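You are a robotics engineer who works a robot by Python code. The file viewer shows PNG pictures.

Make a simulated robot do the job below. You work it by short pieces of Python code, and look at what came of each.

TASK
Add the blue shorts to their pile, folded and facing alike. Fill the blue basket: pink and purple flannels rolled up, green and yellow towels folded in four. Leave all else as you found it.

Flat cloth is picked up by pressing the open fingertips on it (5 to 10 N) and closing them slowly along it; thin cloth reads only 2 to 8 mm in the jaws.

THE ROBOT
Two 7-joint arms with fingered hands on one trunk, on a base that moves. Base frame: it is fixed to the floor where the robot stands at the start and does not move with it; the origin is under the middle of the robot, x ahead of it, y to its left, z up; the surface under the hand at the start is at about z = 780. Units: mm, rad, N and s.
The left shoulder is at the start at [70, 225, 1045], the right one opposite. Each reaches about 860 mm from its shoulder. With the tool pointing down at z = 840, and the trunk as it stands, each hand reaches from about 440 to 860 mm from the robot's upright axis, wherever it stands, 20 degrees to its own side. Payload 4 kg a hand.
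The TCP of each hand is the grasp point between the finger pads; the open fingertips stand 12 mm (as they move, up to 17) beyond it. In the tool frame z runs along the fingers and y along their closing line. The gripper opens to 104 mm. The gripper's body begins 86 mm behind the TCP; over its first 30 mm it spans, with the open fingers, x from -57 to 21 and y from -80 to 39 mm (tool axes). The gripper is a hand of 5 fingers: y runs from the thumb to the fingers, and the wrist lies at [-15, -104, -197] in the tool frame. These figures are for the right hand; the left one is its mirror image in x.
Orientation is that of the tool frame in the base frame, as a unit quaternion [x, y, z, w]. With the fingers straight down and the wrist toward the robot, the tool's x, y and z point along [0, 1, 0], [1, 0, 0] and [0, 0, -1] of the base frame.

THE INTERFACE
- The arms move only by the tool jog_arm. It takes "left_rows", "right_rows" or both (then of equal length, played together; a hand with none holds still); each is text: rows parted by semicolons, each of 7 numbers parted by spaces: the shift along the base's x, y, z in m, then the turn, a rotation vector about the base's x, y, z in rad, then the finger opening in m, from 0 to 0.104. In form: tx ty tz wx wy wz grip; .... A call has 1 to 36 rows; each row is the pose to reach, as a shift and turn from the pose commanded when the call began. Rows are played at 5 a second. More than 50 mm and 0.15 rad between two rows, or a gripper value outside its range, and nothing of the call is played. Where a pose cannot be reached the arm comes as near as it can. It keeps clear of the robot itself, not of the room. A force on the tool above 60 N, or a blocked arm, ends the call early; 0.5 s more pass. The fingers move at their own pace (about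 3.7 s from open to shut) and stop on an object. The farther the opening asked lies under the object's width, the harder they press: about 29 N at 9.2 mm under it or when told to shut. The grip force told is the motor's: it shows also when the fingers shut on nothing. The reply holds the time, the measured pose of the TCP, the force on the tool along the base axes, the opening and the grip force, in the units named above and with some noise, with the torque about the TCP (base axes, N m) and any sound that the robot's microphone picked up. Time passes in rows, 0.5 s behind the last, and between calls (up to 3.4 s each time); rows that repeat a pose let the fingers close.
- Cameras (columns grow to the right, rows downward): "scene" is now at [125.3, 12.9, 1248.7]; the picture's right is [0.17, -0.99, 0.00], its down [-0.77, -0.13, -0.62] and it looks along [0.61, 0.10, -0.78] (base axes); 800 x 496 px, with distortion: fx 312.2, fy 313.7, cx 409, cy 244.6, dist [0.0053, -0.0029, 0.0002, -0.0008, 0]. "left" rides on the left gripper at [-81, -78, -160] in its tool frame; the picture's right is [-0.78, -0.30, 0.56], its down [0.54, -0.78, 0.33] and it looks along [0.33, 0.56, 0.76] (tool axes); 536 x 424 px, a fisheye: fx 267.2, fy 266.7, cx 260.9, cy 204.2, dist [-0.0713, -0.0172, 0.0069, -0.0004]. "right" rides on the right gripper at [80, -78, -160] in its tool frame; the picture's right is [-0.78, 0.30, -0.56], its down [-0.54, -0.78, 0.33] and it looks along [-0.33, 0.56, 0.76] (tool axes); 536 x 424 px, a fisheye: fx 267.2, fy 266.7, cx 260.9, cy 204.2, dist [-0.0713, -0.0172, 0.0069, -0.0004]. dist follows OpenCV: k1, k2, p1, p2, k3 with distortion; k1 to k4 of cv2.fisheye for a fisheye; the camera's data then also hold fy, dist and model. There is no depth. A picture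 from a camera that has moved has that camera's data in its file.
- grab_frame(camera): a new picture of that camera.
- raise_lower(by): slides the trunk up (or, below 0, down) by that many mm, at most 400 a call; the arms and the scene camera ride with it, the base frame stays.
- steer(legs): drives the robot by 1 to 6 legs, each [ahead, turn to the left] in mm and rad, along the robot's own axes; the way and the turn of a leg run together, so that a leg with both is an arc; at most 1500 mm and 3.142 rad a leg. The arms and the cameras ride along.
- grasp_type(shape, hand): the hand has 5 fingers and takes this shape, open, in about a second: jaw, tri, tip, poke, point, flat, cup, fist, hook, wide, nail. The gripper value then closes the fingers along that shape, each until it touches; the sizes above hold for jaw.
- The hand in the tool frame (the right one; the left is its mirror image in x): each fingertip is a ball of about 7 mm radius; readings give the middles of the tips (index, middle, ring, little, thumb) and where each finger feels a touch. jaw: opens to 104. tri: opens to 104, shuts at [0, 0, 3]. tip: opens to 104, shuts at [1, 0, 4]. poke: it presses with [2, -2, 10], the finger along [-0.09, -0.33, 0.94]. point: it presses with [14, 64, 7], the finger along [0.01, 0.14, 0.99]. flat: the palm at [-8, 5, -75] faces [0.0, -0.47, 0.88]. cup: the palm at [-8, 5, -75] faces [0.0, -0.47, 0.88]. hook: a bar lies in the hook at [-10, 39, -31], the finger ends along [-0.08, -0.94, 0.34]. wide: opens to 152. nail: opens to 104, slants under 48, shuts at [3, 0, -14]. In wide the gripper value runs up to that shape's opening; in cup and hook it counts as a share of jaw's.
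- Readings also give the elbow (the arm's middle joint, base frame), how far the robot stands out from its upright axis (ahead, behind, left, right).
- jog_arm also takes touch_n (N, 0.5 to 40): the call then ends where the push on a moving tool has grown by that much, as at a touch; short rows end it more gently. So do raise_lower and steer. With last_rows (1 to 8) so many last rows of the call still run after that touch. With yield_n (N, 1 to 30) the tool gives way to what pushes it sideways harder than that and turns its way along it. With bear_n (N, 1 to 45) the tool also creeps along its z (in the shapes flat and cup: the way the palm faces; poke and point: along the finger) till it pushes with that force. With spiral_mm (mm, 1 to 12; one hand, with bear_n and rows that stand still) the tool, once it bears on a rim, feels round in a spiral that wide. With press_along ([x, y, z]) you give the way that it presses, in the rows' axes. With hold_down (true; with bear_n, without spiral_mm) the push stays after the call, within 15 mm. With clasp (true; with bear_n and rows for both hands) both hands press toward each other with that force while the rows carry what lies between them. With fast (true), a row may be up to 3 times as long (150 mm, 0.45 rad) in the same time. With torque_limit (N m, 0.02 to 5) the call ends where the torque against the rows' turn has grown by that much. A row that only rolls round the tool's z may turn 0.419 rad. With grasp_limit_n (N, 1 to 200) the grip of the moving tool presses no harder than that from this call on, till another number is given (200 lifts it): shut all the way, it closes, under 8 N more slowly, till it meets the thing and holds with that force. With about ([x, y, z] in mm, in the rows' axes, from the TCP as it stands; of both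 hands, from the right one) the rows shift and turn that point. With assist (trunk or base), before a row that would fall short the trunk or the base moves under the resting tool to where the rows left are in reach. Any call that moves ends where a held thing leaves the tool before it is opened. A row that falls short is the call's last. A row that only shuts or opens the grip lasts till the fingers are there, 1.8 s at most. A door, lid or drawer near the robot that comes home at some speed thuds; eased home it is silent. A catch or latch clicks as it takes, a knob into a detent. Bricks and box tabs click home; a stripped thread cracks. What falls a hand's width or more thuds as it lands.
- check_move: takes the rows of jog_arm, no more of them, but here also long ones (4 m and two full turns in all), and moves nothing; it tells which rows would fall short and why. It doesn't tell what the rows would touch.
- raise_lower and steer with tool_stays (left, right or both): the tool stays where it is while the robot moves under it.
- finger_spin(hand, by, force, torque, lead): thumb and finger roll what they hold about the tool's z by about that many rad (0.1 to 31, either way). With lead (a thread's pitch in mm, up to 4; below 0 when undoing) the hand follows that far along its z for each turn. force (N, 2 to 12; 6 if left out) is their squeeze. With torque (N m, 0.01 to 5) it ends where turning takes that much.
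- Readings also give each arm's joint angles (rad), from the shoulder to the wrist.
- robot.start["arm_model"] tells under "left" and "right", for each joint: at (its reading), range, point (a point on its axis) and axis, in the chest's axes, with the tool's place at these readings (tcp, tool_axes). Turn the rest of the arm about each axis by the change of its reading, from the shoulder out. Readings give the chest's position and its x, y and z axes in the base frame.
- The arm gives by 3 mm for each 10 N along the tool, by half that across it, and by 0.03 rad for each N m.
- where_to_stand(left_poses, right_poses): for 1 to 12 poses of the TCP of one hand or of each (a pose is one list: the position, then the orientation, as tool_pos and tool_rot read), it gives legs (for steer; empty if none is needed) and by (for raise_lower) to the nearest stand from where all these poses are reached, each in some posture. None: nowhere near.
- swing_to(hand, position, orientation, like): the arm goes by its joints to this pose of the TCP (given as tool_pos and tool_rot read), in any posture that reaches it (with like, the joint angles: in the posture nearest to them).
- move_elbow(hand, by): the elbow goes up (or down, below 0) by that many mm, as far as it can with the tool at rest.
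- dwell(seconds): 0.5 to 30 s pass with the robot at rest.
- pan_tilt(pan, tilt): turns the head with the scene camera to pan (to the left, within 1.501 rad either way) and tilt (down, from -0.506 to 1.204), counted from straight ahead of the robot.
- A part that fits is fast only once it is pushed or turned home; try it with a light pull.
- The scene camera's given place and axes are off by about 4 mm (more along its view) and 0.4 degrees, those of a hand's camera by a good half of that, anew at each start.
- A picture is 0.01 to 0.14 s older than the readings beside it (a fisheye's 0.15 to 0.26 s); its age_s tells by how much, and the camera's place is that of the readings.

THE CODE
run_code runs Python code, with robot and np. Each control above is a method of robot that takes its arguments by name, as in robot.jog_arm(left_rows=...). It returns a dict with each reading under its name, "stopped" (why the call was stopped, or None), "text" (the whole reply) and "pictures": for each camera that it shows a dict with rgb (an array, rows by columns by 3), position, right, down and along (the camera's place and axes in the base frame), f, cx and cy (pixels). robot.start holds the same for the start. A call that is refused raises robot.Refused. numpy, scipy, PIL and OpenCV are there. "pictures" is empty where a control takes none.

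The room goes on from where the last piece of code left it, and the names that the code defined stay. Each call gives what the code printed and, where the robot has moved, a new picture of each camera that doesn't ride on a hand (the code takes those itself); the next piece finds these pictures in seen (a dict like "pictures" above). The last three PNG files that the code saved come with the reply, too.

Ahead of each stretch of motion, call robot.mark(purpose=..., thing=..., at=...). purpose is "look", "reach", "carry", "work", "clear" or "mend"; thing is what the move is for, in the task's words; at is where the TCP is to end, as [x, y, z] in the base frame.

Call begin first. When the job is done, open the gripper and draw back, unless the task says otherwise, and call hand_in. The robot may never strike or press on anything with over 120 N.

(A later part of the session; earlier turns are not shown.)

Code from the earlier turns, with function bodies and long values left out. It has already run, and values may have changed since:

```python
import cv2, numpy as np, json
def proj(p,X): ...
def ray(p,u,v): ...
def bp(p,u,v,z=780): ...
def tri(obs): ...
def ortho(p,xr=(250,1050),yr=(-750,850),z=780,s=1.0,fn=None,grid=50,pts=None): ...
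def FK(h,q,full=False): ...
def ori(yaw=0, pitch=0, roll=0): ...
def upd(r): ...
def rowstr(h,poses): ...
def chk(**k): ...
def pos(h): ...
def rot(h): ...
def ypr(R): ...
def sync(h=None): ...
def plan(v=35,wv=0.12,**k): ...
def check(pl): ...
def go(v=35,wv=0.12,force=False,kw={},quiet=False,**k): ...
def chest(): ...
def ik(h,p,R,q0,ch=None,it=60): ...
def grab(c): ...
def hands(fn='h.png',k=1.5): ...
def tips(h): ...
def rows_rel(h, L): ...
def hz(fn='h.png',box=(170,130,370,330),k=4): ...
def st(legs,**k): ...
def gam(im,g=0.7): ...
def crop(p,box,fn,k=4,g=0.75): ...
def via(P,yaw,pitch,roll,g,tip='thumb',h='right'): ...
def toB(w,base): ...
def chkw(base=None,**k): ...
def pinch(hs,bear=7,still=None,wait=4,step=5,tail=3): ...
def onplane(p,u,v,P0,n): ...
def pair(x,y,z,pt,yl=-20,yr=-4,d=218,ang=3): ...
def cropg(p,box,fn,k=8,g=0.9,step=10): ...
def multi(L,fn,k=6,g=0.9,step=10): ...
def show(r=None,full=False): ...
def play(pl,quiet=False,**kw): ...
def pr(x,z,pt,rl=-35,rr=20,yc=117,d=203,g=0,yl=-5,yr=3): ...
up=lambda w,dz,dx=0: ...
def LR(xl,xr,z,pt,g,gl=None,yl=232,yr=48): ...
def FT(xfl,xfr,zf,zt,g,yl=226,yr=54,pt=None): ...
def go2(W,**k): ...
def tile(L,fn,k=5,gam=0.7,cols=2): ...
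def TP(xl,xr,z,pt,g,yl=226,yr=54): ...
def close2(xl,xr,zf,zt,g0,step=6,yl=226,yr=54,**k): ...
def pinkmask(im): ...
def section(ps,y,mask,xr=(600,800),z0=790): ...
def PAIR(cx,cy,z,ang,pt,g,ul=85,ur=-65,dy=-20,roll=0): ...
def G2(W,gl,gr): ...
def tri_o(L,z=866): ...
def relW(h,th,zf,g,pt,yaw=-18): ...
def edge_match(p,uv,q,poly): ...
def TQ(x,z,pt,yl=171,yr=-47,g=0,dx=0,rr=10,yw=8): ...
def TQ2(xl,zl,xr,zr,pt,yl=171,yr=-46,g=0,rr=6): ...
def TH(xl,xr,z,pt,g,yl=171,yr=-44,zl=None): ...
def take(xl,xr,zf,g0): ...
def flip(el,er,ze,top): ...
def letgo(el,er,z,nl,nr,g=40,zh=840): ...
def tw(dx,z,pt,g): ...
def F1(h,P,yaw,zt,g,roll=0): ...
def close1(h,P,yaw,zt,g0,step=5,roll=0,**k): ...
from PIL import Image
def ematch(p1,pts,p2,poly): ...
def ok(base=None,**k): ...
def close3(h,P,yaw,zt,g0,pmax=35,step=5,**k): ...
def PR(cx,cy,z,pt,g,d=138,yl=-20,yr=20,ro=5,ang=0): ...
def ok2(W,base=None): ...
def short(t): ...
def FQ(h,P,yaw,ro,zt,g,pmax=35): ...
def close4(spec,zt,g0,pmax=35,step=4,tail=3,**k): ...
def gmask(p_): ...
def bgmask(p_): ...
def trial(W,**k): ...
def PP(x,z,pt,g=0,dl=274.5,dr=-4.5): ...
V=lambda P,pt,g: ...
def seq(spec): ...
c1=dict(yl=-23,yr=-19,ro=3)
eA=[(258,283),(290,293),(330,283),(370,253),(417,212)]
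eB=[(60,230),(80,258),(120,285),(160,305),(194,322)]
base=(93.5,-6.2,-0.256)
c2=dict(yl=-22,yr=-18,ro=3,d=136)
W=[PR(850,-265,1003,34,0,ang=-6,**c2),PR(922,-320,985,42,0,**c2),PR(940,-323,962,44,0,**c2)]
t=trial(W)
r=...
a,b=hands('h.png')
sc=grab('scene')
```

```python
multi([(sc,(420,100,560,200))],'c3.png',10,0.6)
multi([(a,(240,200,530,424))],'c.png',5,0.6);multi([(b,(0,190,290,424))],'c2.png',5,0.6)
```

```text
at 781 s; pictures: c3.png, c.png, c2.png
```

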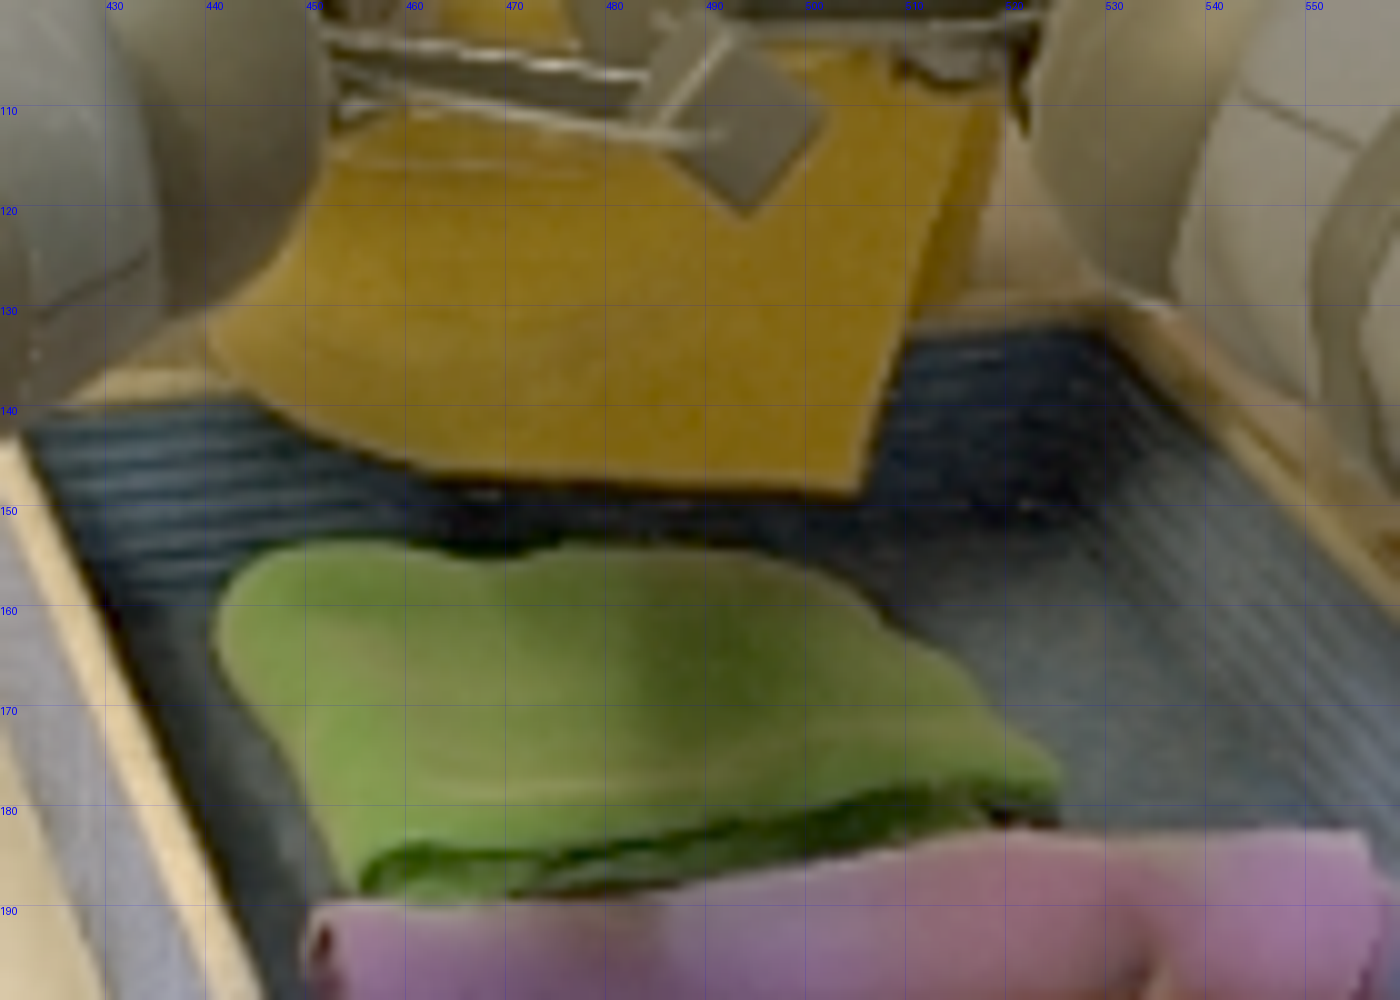

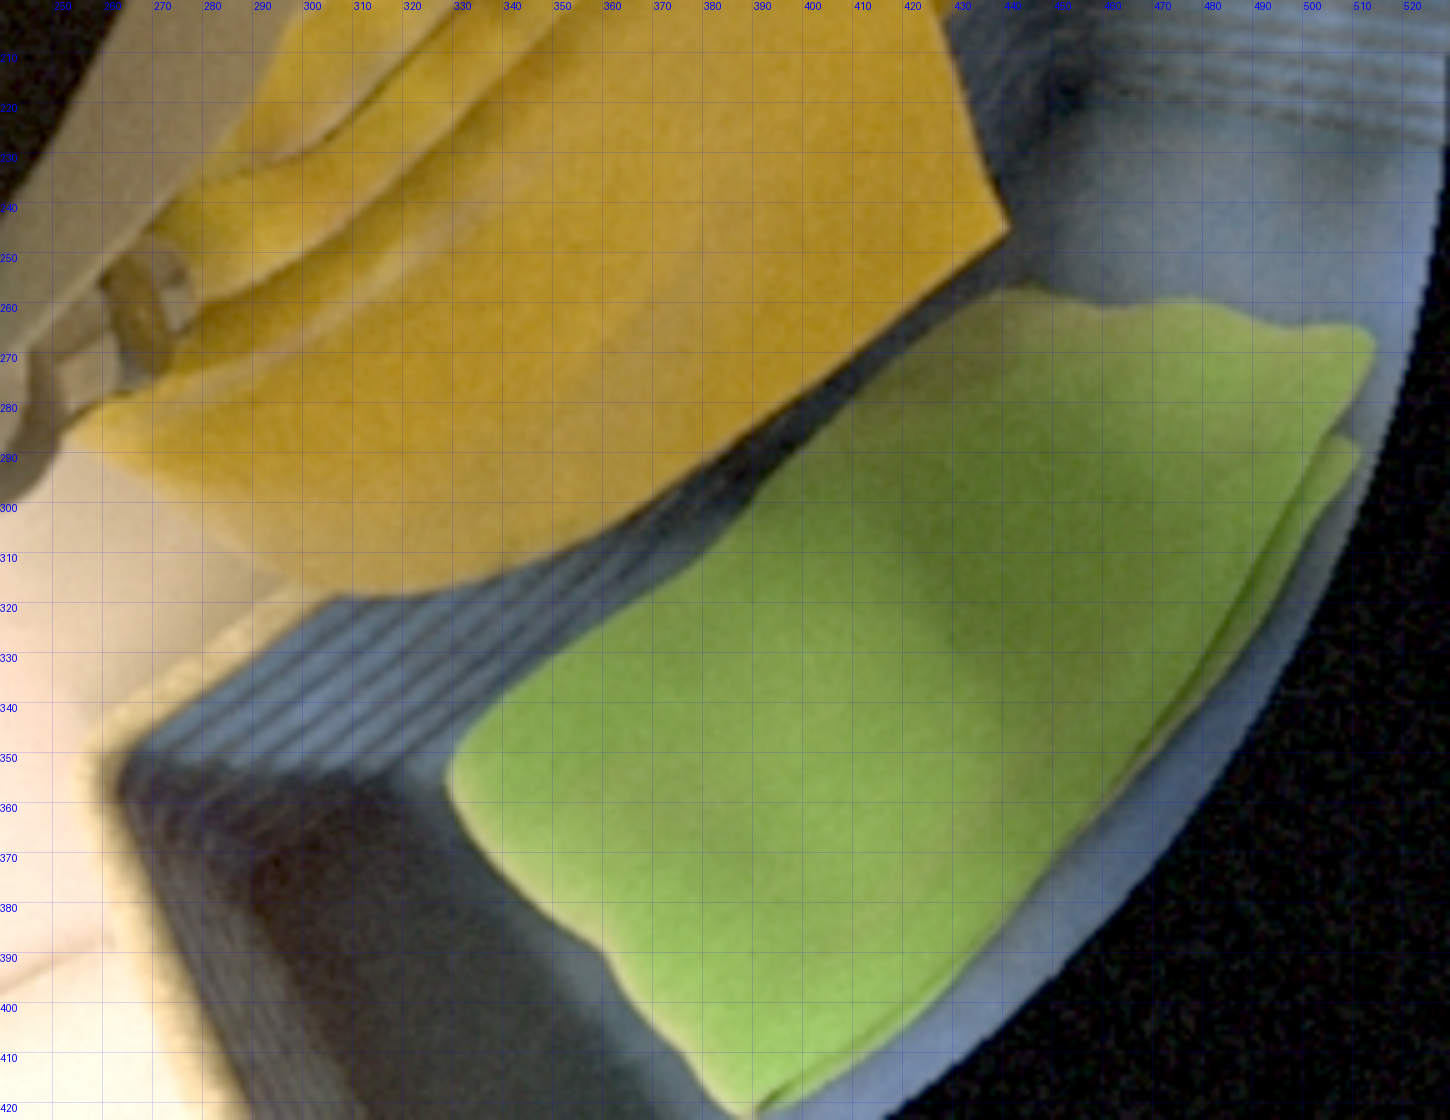

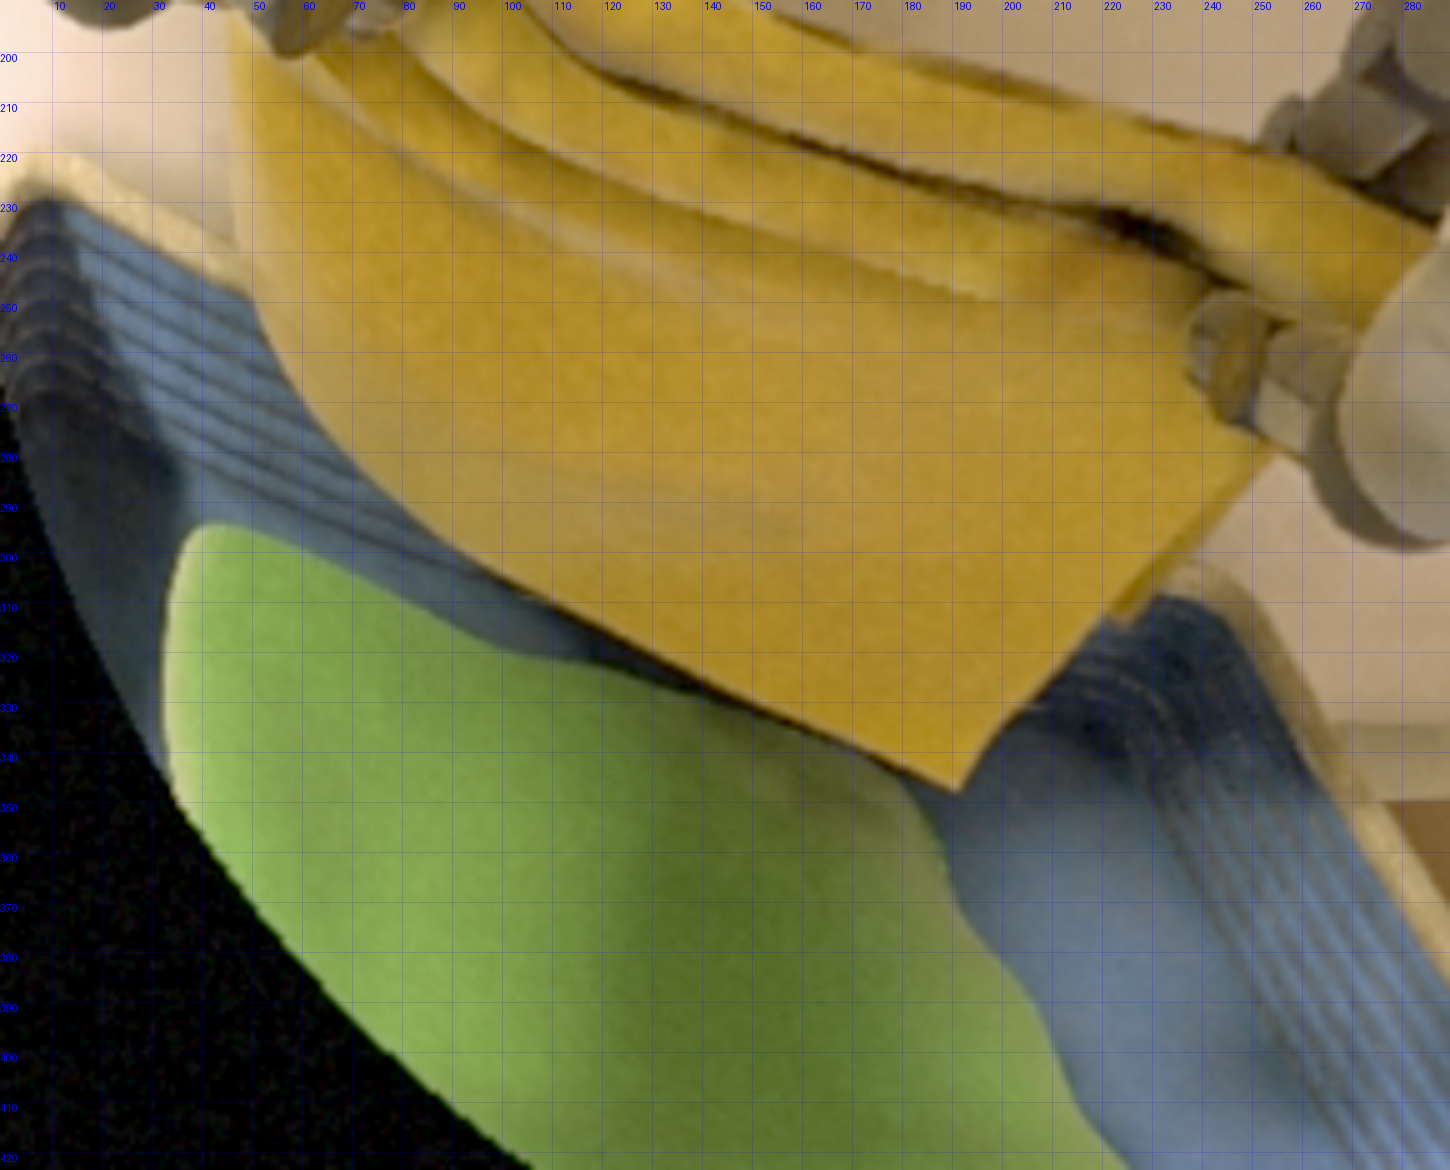

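```python
print('Ycorner',tri([(sc,505.3,148.5),(a,441.5,245.5),(b,191,348.3)]))
print('Y inner corner',tri([(sc,515,131),(b,224,315)]))
eB=[(50,250),(60,271),(75,288),(100,305),(140,327),(191,348)]
ematch(sc,[(446,140),(455,144.5),(465,147.3),(485,148)],b,eB)
eA=[(290,313),(310,319),(340,314),(370,300),(400,278),(441,245)]
ematch(sc,[(446,140),(455,144.5),(465,147.3),(485,148)],a,eA)
print('G far left',tri([(sc,446,155),(a,330,352),(b,40,295)]))
print('G far right',tri([(sc,501,156.5),(a,436,259),(b,180,346)]))
print('G near left',tri([(sc,455,188),(a,389,423)]),'G near right',tri([(sc,525.5,177),(a,514,268)]))
print('rim FL',tri([(sc,421.5,141.5),(a,264,353),(b,9,229)]),'rim FR',tri([(sc,529,132.5),(b,234,309)]))
```

```text
Ycorner (array([ 937.8, -400.9,  839.3]), [[-0.8, 0.1], [-0.0, 2.2], [3.8, -0.7]])
Y inner corner (array([ 965.9, -431.1,  870.1]), [[-1.0, 0.8], [2.7, -0.9]])
(446, 140) [ 982.4 -250.4  852.9] 0.1 [ 54. 259.]
(455, 144.5) [ 969.8 -272.8  844.7] 0.1 [ 71. 284.]
(465, 147.3) [ 967.8 -301.3  835.2] 0.5 [ 96. 302.]
(485, 148) [ 949.8 -350.8  838.8] 0.0 [145. 329.]
(446, 140) [ 988.  -251.8  850.2] 0.5 [315. 318.]
(455, 144.5) [ 978.7 -275.5  839.9] 0.2 [340. 314.]
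(465, 147.3) [ 979.3 -305.4  828.6] 0.1 [365. 302.]
(485, 148) [ 965.7 -357.5  829.6] 0.4 [404. 275.]
G far left (array([ 950.9, -243.3,  828.2]), [[-0.6, -0.4], [0.4, -0.6], [0.4, 1.8]])
G far right (array([ 969.9, -411.9,  797.4]), [[-0.1, -0.3], [1.0, 1.3], [0.5, -1.2]])
G near left (array([ 841.3, -244.3,  798.3]), [[0.1, 0.0], [-0.3, 0.1]]) G near right (array([ 841.1, -426.1,  812.2]), [[0.1, -0.1], [-0.1, 0.4]])
rim FL (array([ 991. , -185.3,  848.5]), [[-0.0, 0.3], [1.4, -1.6], [-1.6, -1.0]]) rim FR (array([1040.8, -514.7,  819.2]), [[-2.1, 2.0], [4.6, -2.0]])
at 781 s; pictures: none, as the robot has not moved
```

```python
for ang in (13,10,7,4):
    W=[PR(940,-323,952,44,0,ang=ang,**c2),PR(938,-323,937,44,0,ang=ang,**c2),PR(926,-323,921,43,0,ang=ang-1,**c2)]
    W2=[PR(903,-324,901,40,0,ang=ang*.7,**c2),PR(875,-325,872,32,0,ang=ang*.35,**c2),PR(846,-325,842,23,0,ang=0,**c2)]
    t=trial(W+W2); print(ang,t)
    if t=='OK': break
robot.mark(purpose='carry',thing='yellow towel',at=[846,-257,842])
if t=='OK':
    r=go2(W,v=8,wv=0.07)
    a,b=hands('h.png'); sc=grab('scene'); multi([(sc,(420,100,560,200))],'c3.png',10,0.6)
```

```text
13 right hand would fall short: row 1, 2, 3, 4 (row 1: the arm is stretched; short by 5.0 mm and 0.07 rad; another posture of the arm reaches t
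10 right hand would fall short: row 1, 2, 3 (row 1: the arm is stretched; short by 4.0 mm and 0.052 rad; another posture of the arm reaches the
7 right hand would fall short: row 1 (row 1: the arm is stretched; short by 5.0 mm and 0.052 rad; another posture of the arm reaches the last 
4 OK
left [922.2, -254.8, 920.4] ypr [-19.0, 43.0, -3.0] w 5.3 gf 20.0 F [-1.2, -2.7, 0.6] elb [522.0, 65.0, 1025.0] q [1.51, -0.09, -1.68, 0.55, 0.21, -0.51, 1.52]
right [929.5, -391.0, 921.2] ypr [-14.0, 43.0, 3.0] w 5.3 gf 20.0 F [-0.1, 1.3, 0.2] elb [412.0, -365.0, 1038.0] q [1.56, 0.19, -1.88, 0.53, 0.29, -0.28, 1.62]
t 782.2 base [94.6, -4.3, -0.253] chest z 1048.4
at 783 s; pictures: scene, h.png, c3.png
```

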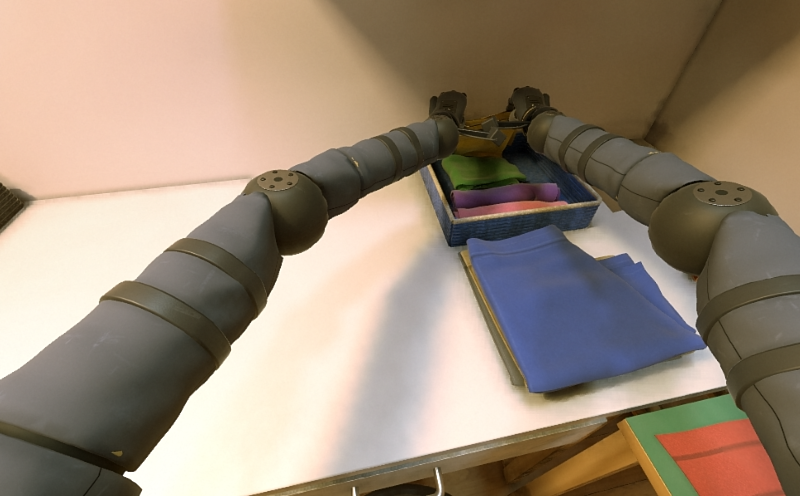

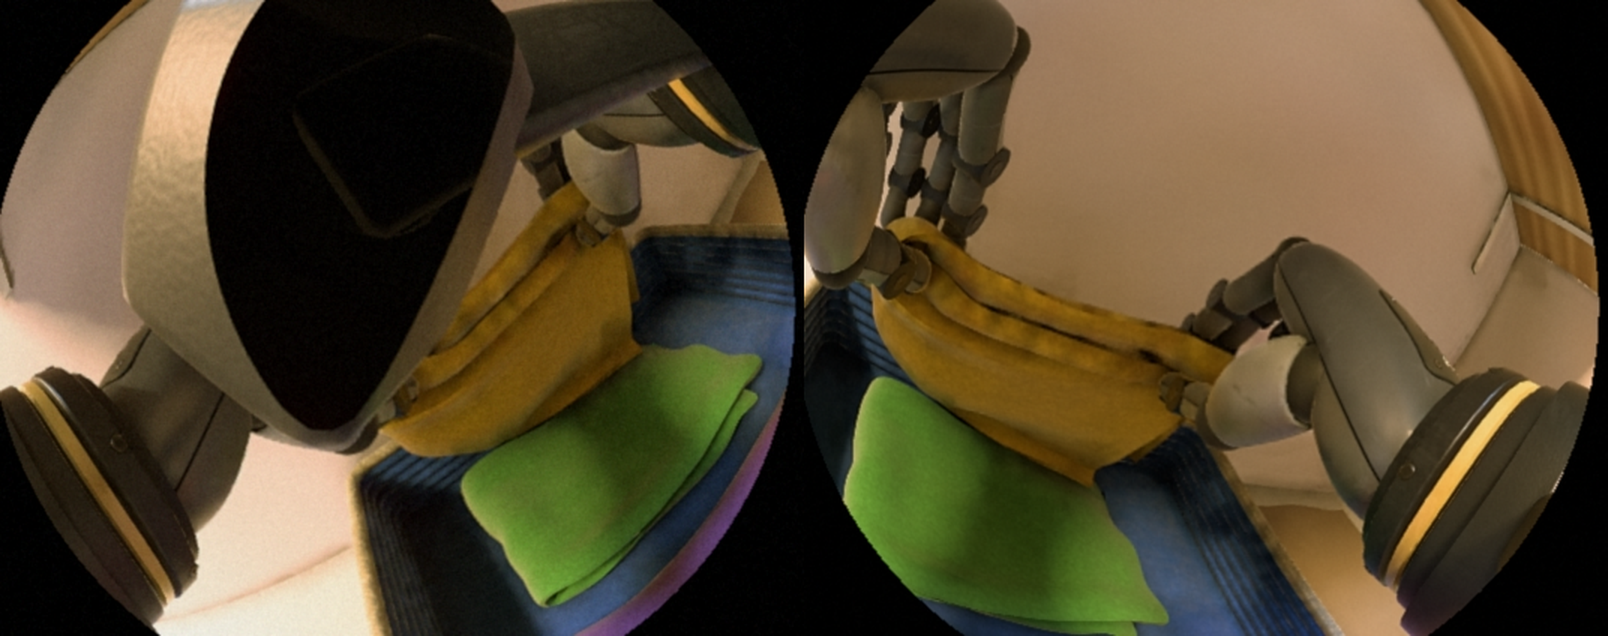

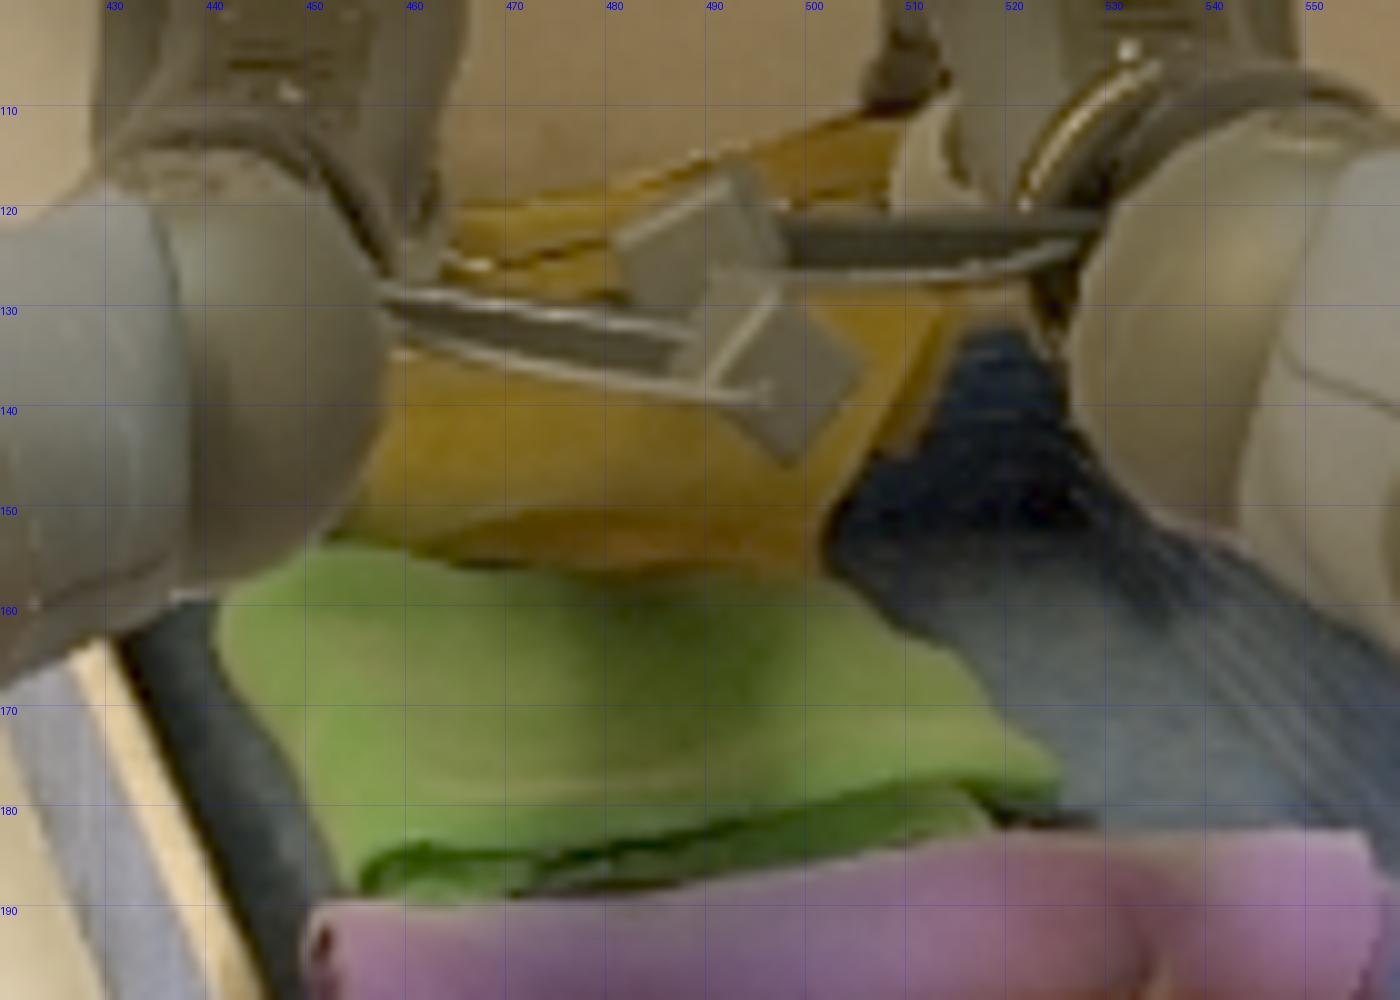

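```python
W=[PR(905,-324,917,42,0,ang=2,**c2),PR(886,-324,908,40,0,ang=1,**c2)]
print(trial(W))
r=go2(W,v=8,wv=0.07)
a,b=hands('h.png'); sc=grab('scene'); multi([(a,(330,150,500,340)),(b,(70,210,280,380))],'c.png',5,0.5)
```

```text
OK
left [884.7, -255.5, 908.2] ypr [-21.0, 40.0, -3.0] w 5.3 gf 20.1 F [-0.9, -2.0, 0.1] elb [535.0, 103.0, 1028.0] q [1.51, 0.03, -1.67, 0.84, 0.25, -0.65, 1.5]
right [887.3, -391.7, 907.1] ypr [-17.0, 40.0, 3.0] w 5.0 gf 20.1 F [-0.2, 1.7, -0.8] elb [386.0, -417.0, 1057.0] q [1.61, 0.36, -1.9, 0.92, 0.31, -0.52, 1.66]
t 784.2 base [94.6, -4.3, -0.253] chest z 1049.4
at 784 s; pictures: scene, h.png, c.png
```

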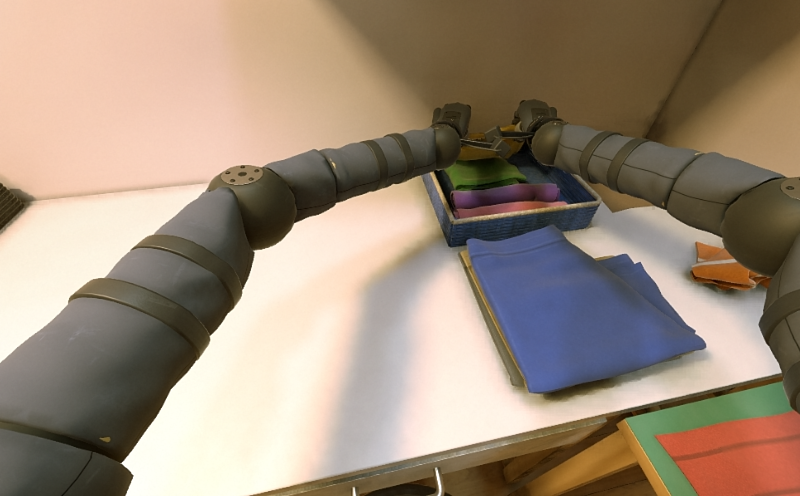

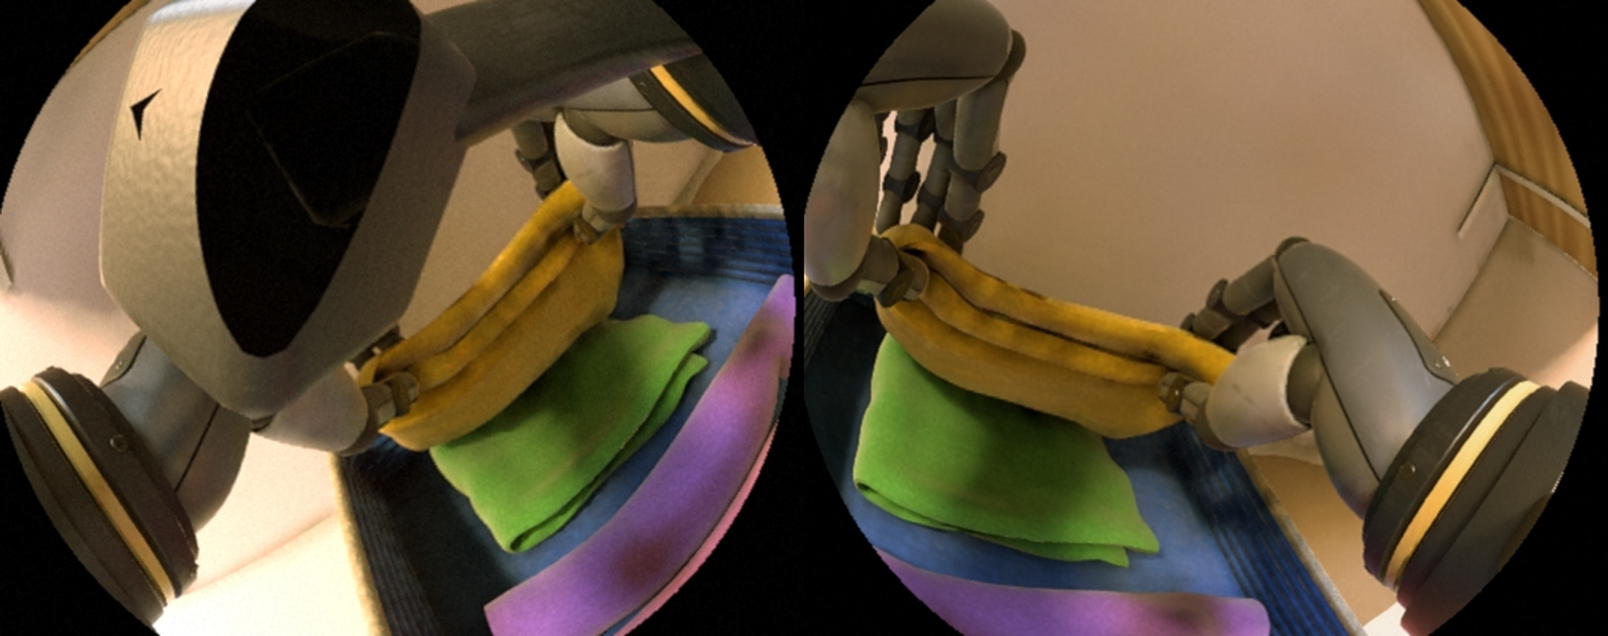

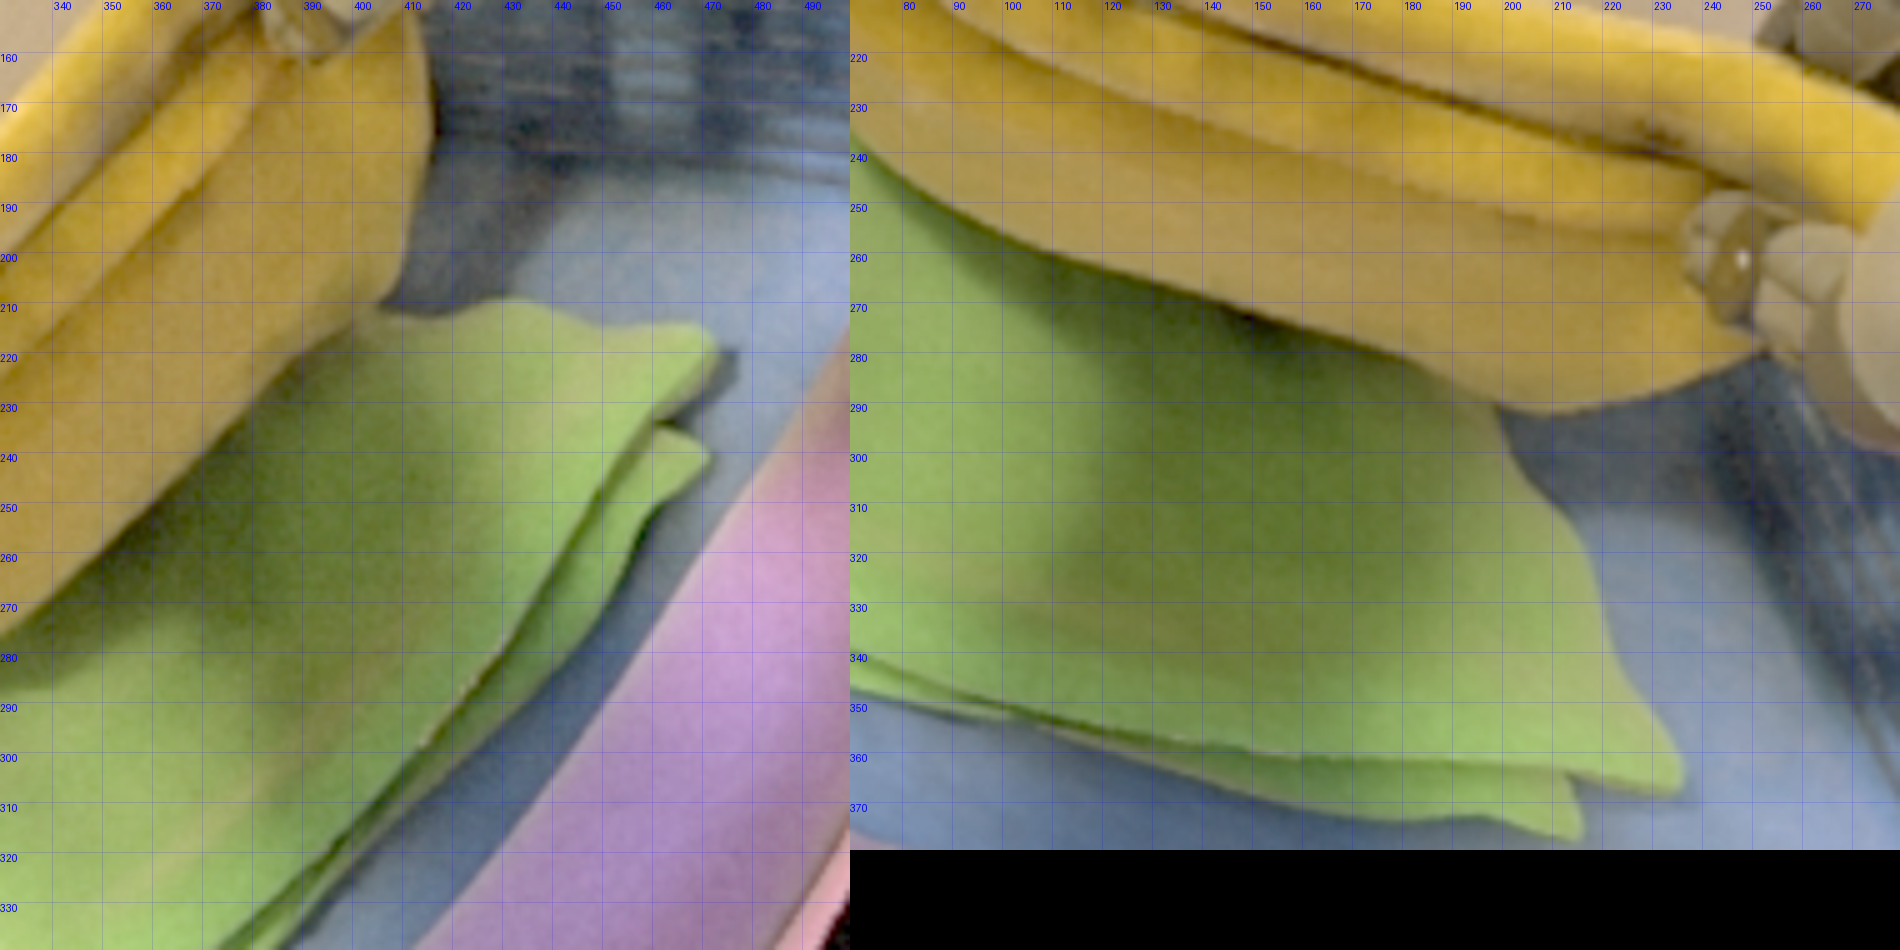

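```python
W=[PR(864,-325,886,34,0,**c2),PR(849,-325,862,27,0,**c2),PR(843,-325,842,21,0,**c2)]
print(trial(W))
r=go2(W,v=10,wv=0.08)
a,b=hands('h.png'); sc=grab('scene'); print(tips('left'),tips('right'))
```

```text
OK
left [842.7, -257.8, 841.6] ypr [-22.0, 21.0, -3.0] w 4.3 gf 20.0 F [-2.9, 0.3, -0.1] elb [531.0, 89.0, 1022.0] q [1.49, -0.01, -1.66, 0.8, 0.72, -0.74, 1.13]
right [842.8, -393.0, 843.4] ypr [-18.0, 21.0, 3.0] w 3.7 gf 20.0 F [0.0, -1.6, 0.9] elb [382.0, -422.0, 1073.0] q [1.68, 0.38, -2.05, 0.96, 0.94, -0.54, 1.26]
t 786.8 base [94.6, -4.3, -0.253] chest z 1049.0
[[ 853. -269.  842.]
 [ 857. -253.  842.]
 [ 858. -234.  841.]
 [ 861. -219.  853.]
 [ 837. -257.  837.]] [[ 857. -390.  843.]
 [ 850. -407.  843.]
 [ 838. -420.  843.]
 [ 832. -434.  855.]
 [ 838. -389.  839.]]
at 787 s; pictures: scene, h.png
```

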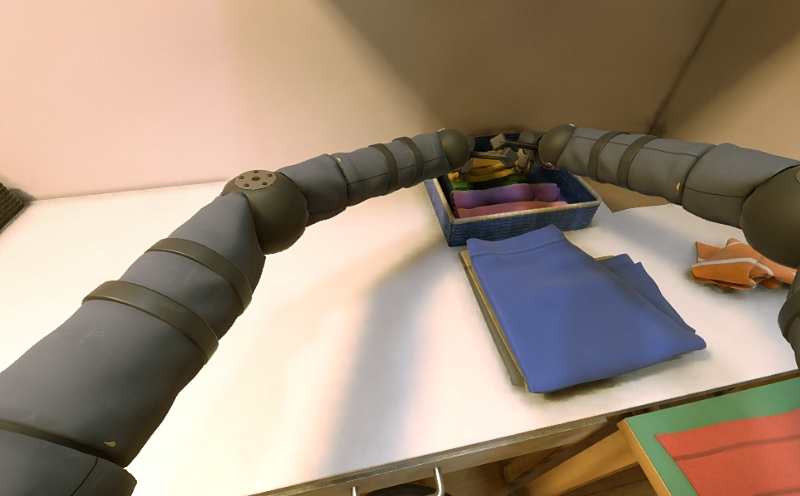

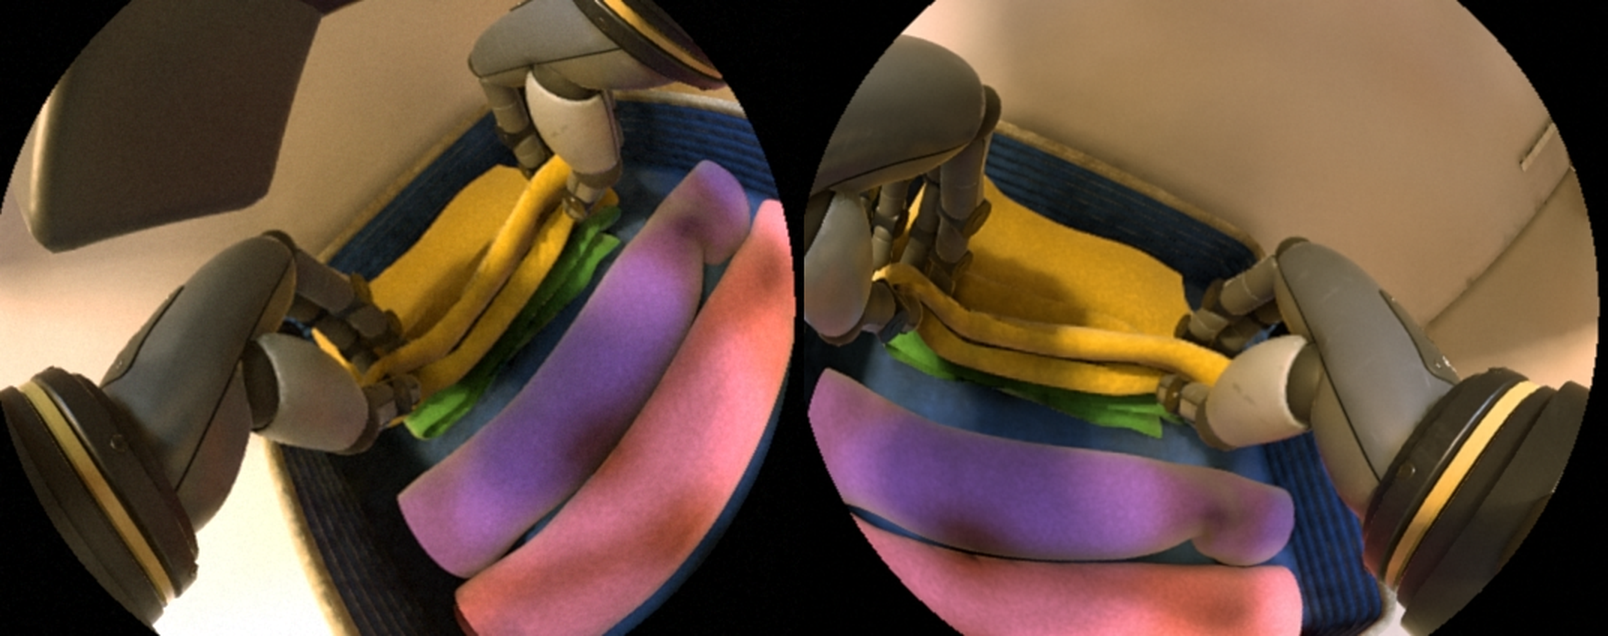

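```python
robot.mark(purpose='clear',thing='yellow towel',at=[790,-225,945])
W=[PR(840,-324,841,18,20,**c2),PR(830,-320,846,11,42,**c2),PR(820,-318,868,10,46,**c2)]
c3=dict(c2,d=175)
W2=[PR(790,-308,945,12,48,**c3)]
print(trial(W+W2))
r=go2(W+W2,v=[1.2,2.8,8,22],wv=0.08)
a,b=hands('h.png'); sc=grab('scene')
ortho(b,(660,1020),(-520,-170),835,3,'o.png');ortho(a,(660,1020),(-520,-170),835,3,'o2.png')
```

```text
OK
left [790.2, -219.8, 945.9] ypr [-22.0, 12.0, -3.0] w 46.5 gf 0.0 F [-0.8, 1.1, -0.6] elb [542.0, 139.0, 1088.0] q [1.69, 0.14, -1.55, 1.1, 1.01, -1.07, 1.0]
right [789.4, -396.1, 944.7] ypr [-18.0, 12.0, 3.0] w 48.0 gf 0.0 F [0.2, -1.9, 0.6] elb [345.0, -451.0, 1136.0] q [1.9, 0.5, -1.97, 1.14, 1.34, -0.8, 0.9]
t 790.4 base [94.5, -4.3, -0.253] chest z 1048.4
at 790 s; pictures: scene, h.png, o.png, o2.png
```

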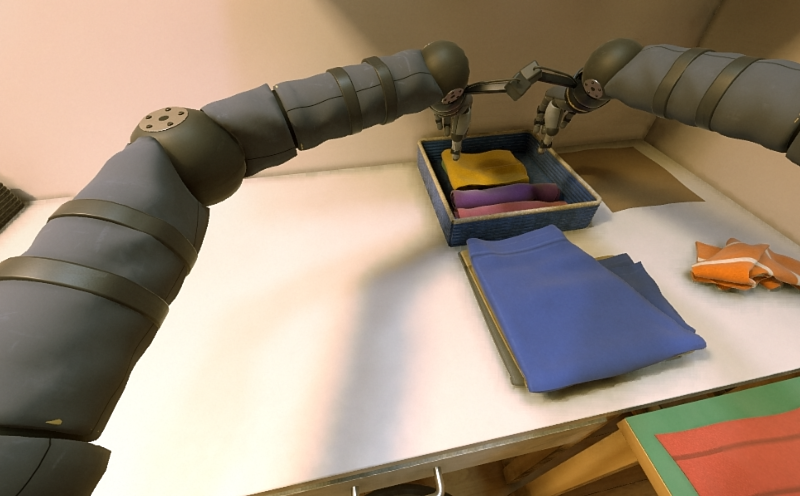

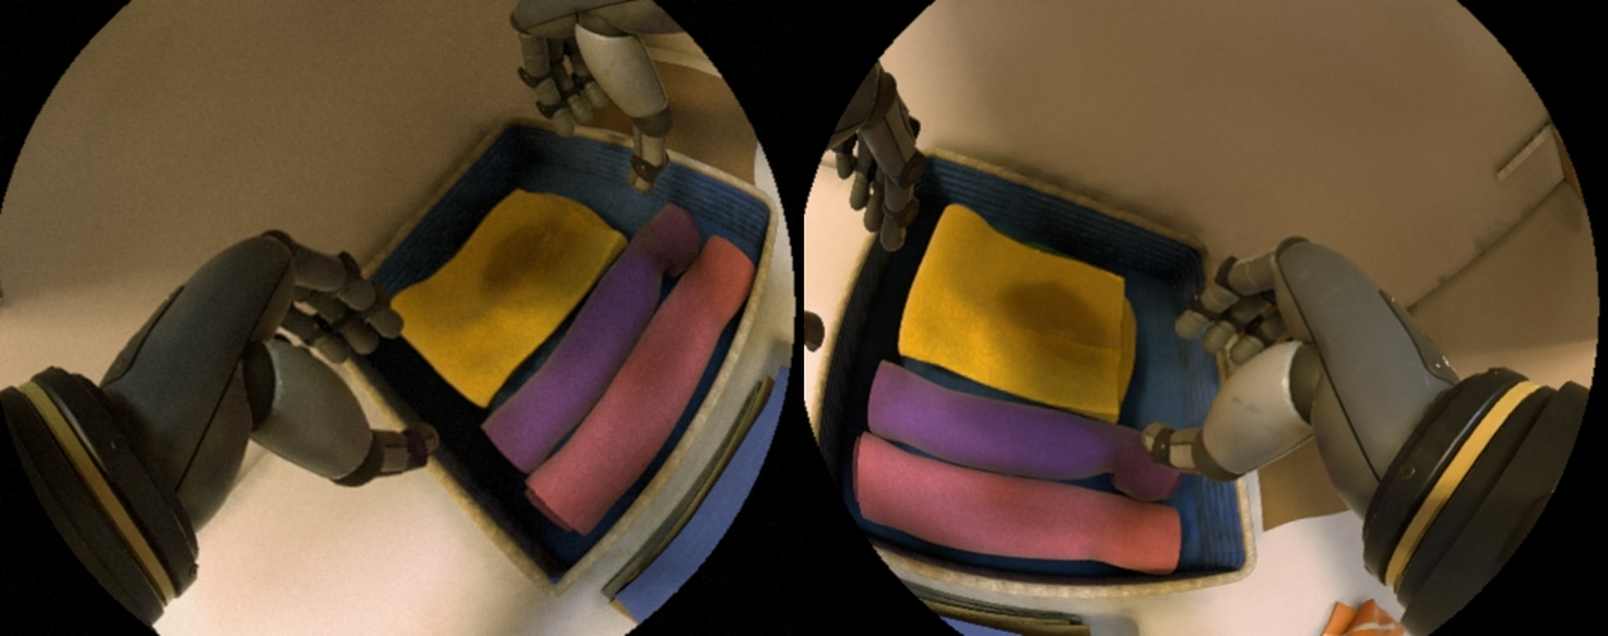

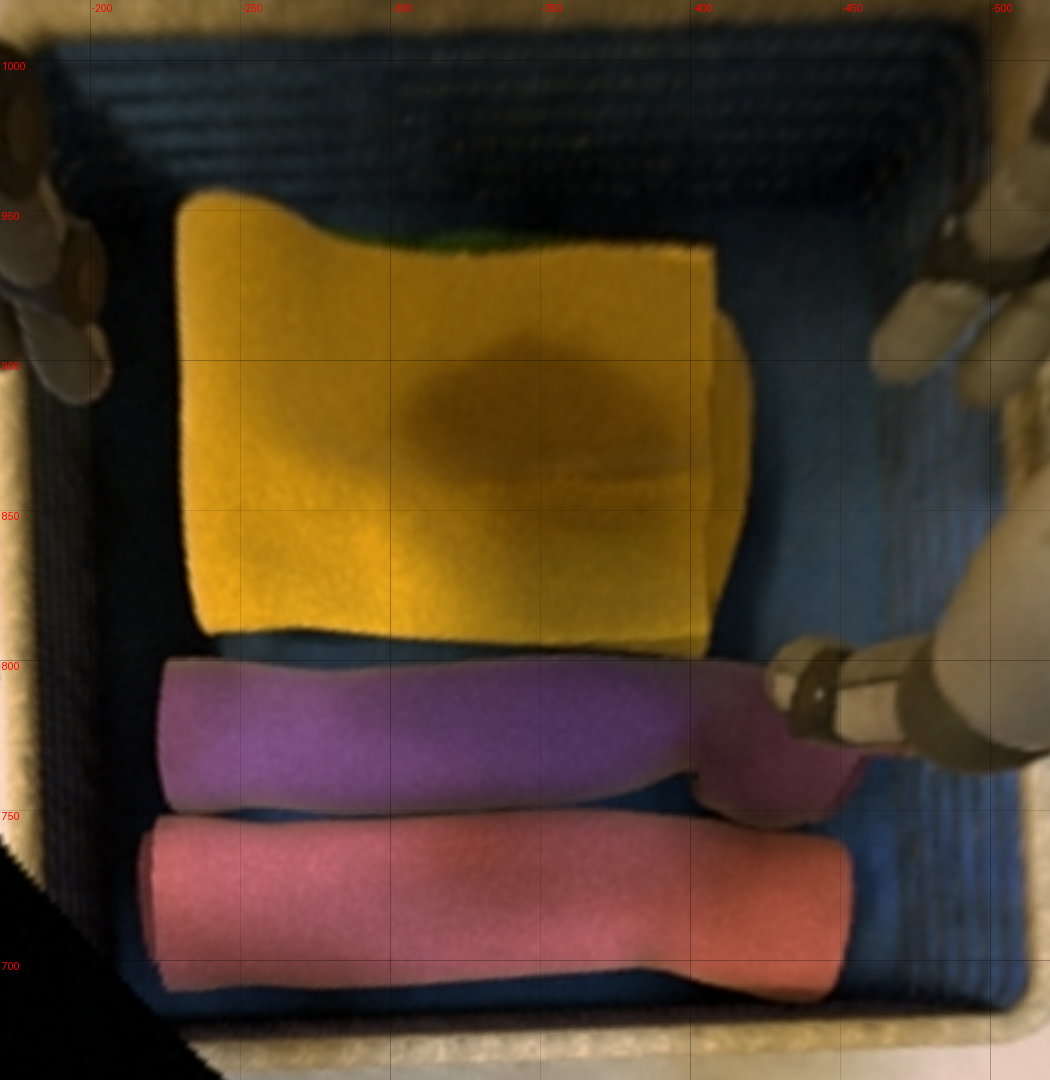

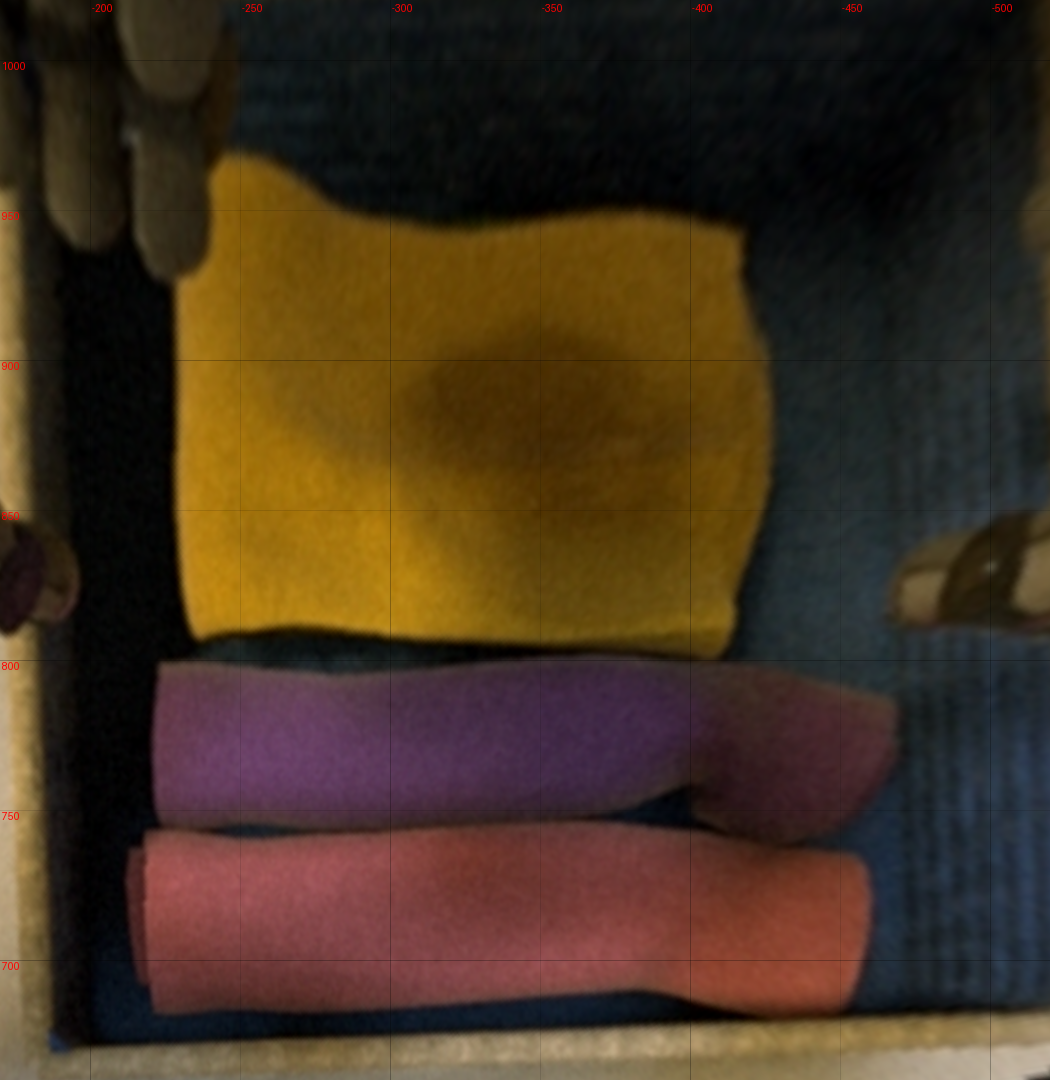

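```python
W=[((690,40,990,-22,10,0,70),(590,-470,1010,-14,10,0,70))]
t=trial(W); print(t)
robot.mark(purpose='clear',thing='blue basket',at=[690,40,990])
if t=='OK': r=go2(W,v=35,wv=0.12)
a,b=hands('h.png'); sc=grab('scene')
s0=robot.start['pictures']['scene']
o0=ortho(s0,(300,1050),(-900,-100),800,1.0); o1=ortho(sc,(300,1050),(-900,-100),800,1.0)
Image.fromarray(np.hstack([o0,o1])).save('o.png')
multi([(sc,(400,110,760,410))],'c3.png',4,0.8,50)
```

```text
OK
left [690.1, 39.8, 989.9] ypr [-22.0, 10.0, -1.0] w 71.3 gf 0.0 F [-0.9, 1.9, 0.2] elb [474.0, 396.0, 1101.0] q [1.83, 0.96, -1.5, 2.0, 1.17, -1.26, 0.97]
right [589.8, -469.3, 1010.0] ypr [-14.0, 10.0, 0.0] w 68.8 gf 0.0 F [1.1, -1.5, 0.0] elb [161.0, -552.0, 1148.0] q [2.27, 1.1, -2.04, 1.81, 1.37, -1.03, 0.77]
t 793.3 base [94.6, -4.3, -0.253] chest z 1048.2
at 793 s; pictures: scene, h.png, o.png, c3.png
```

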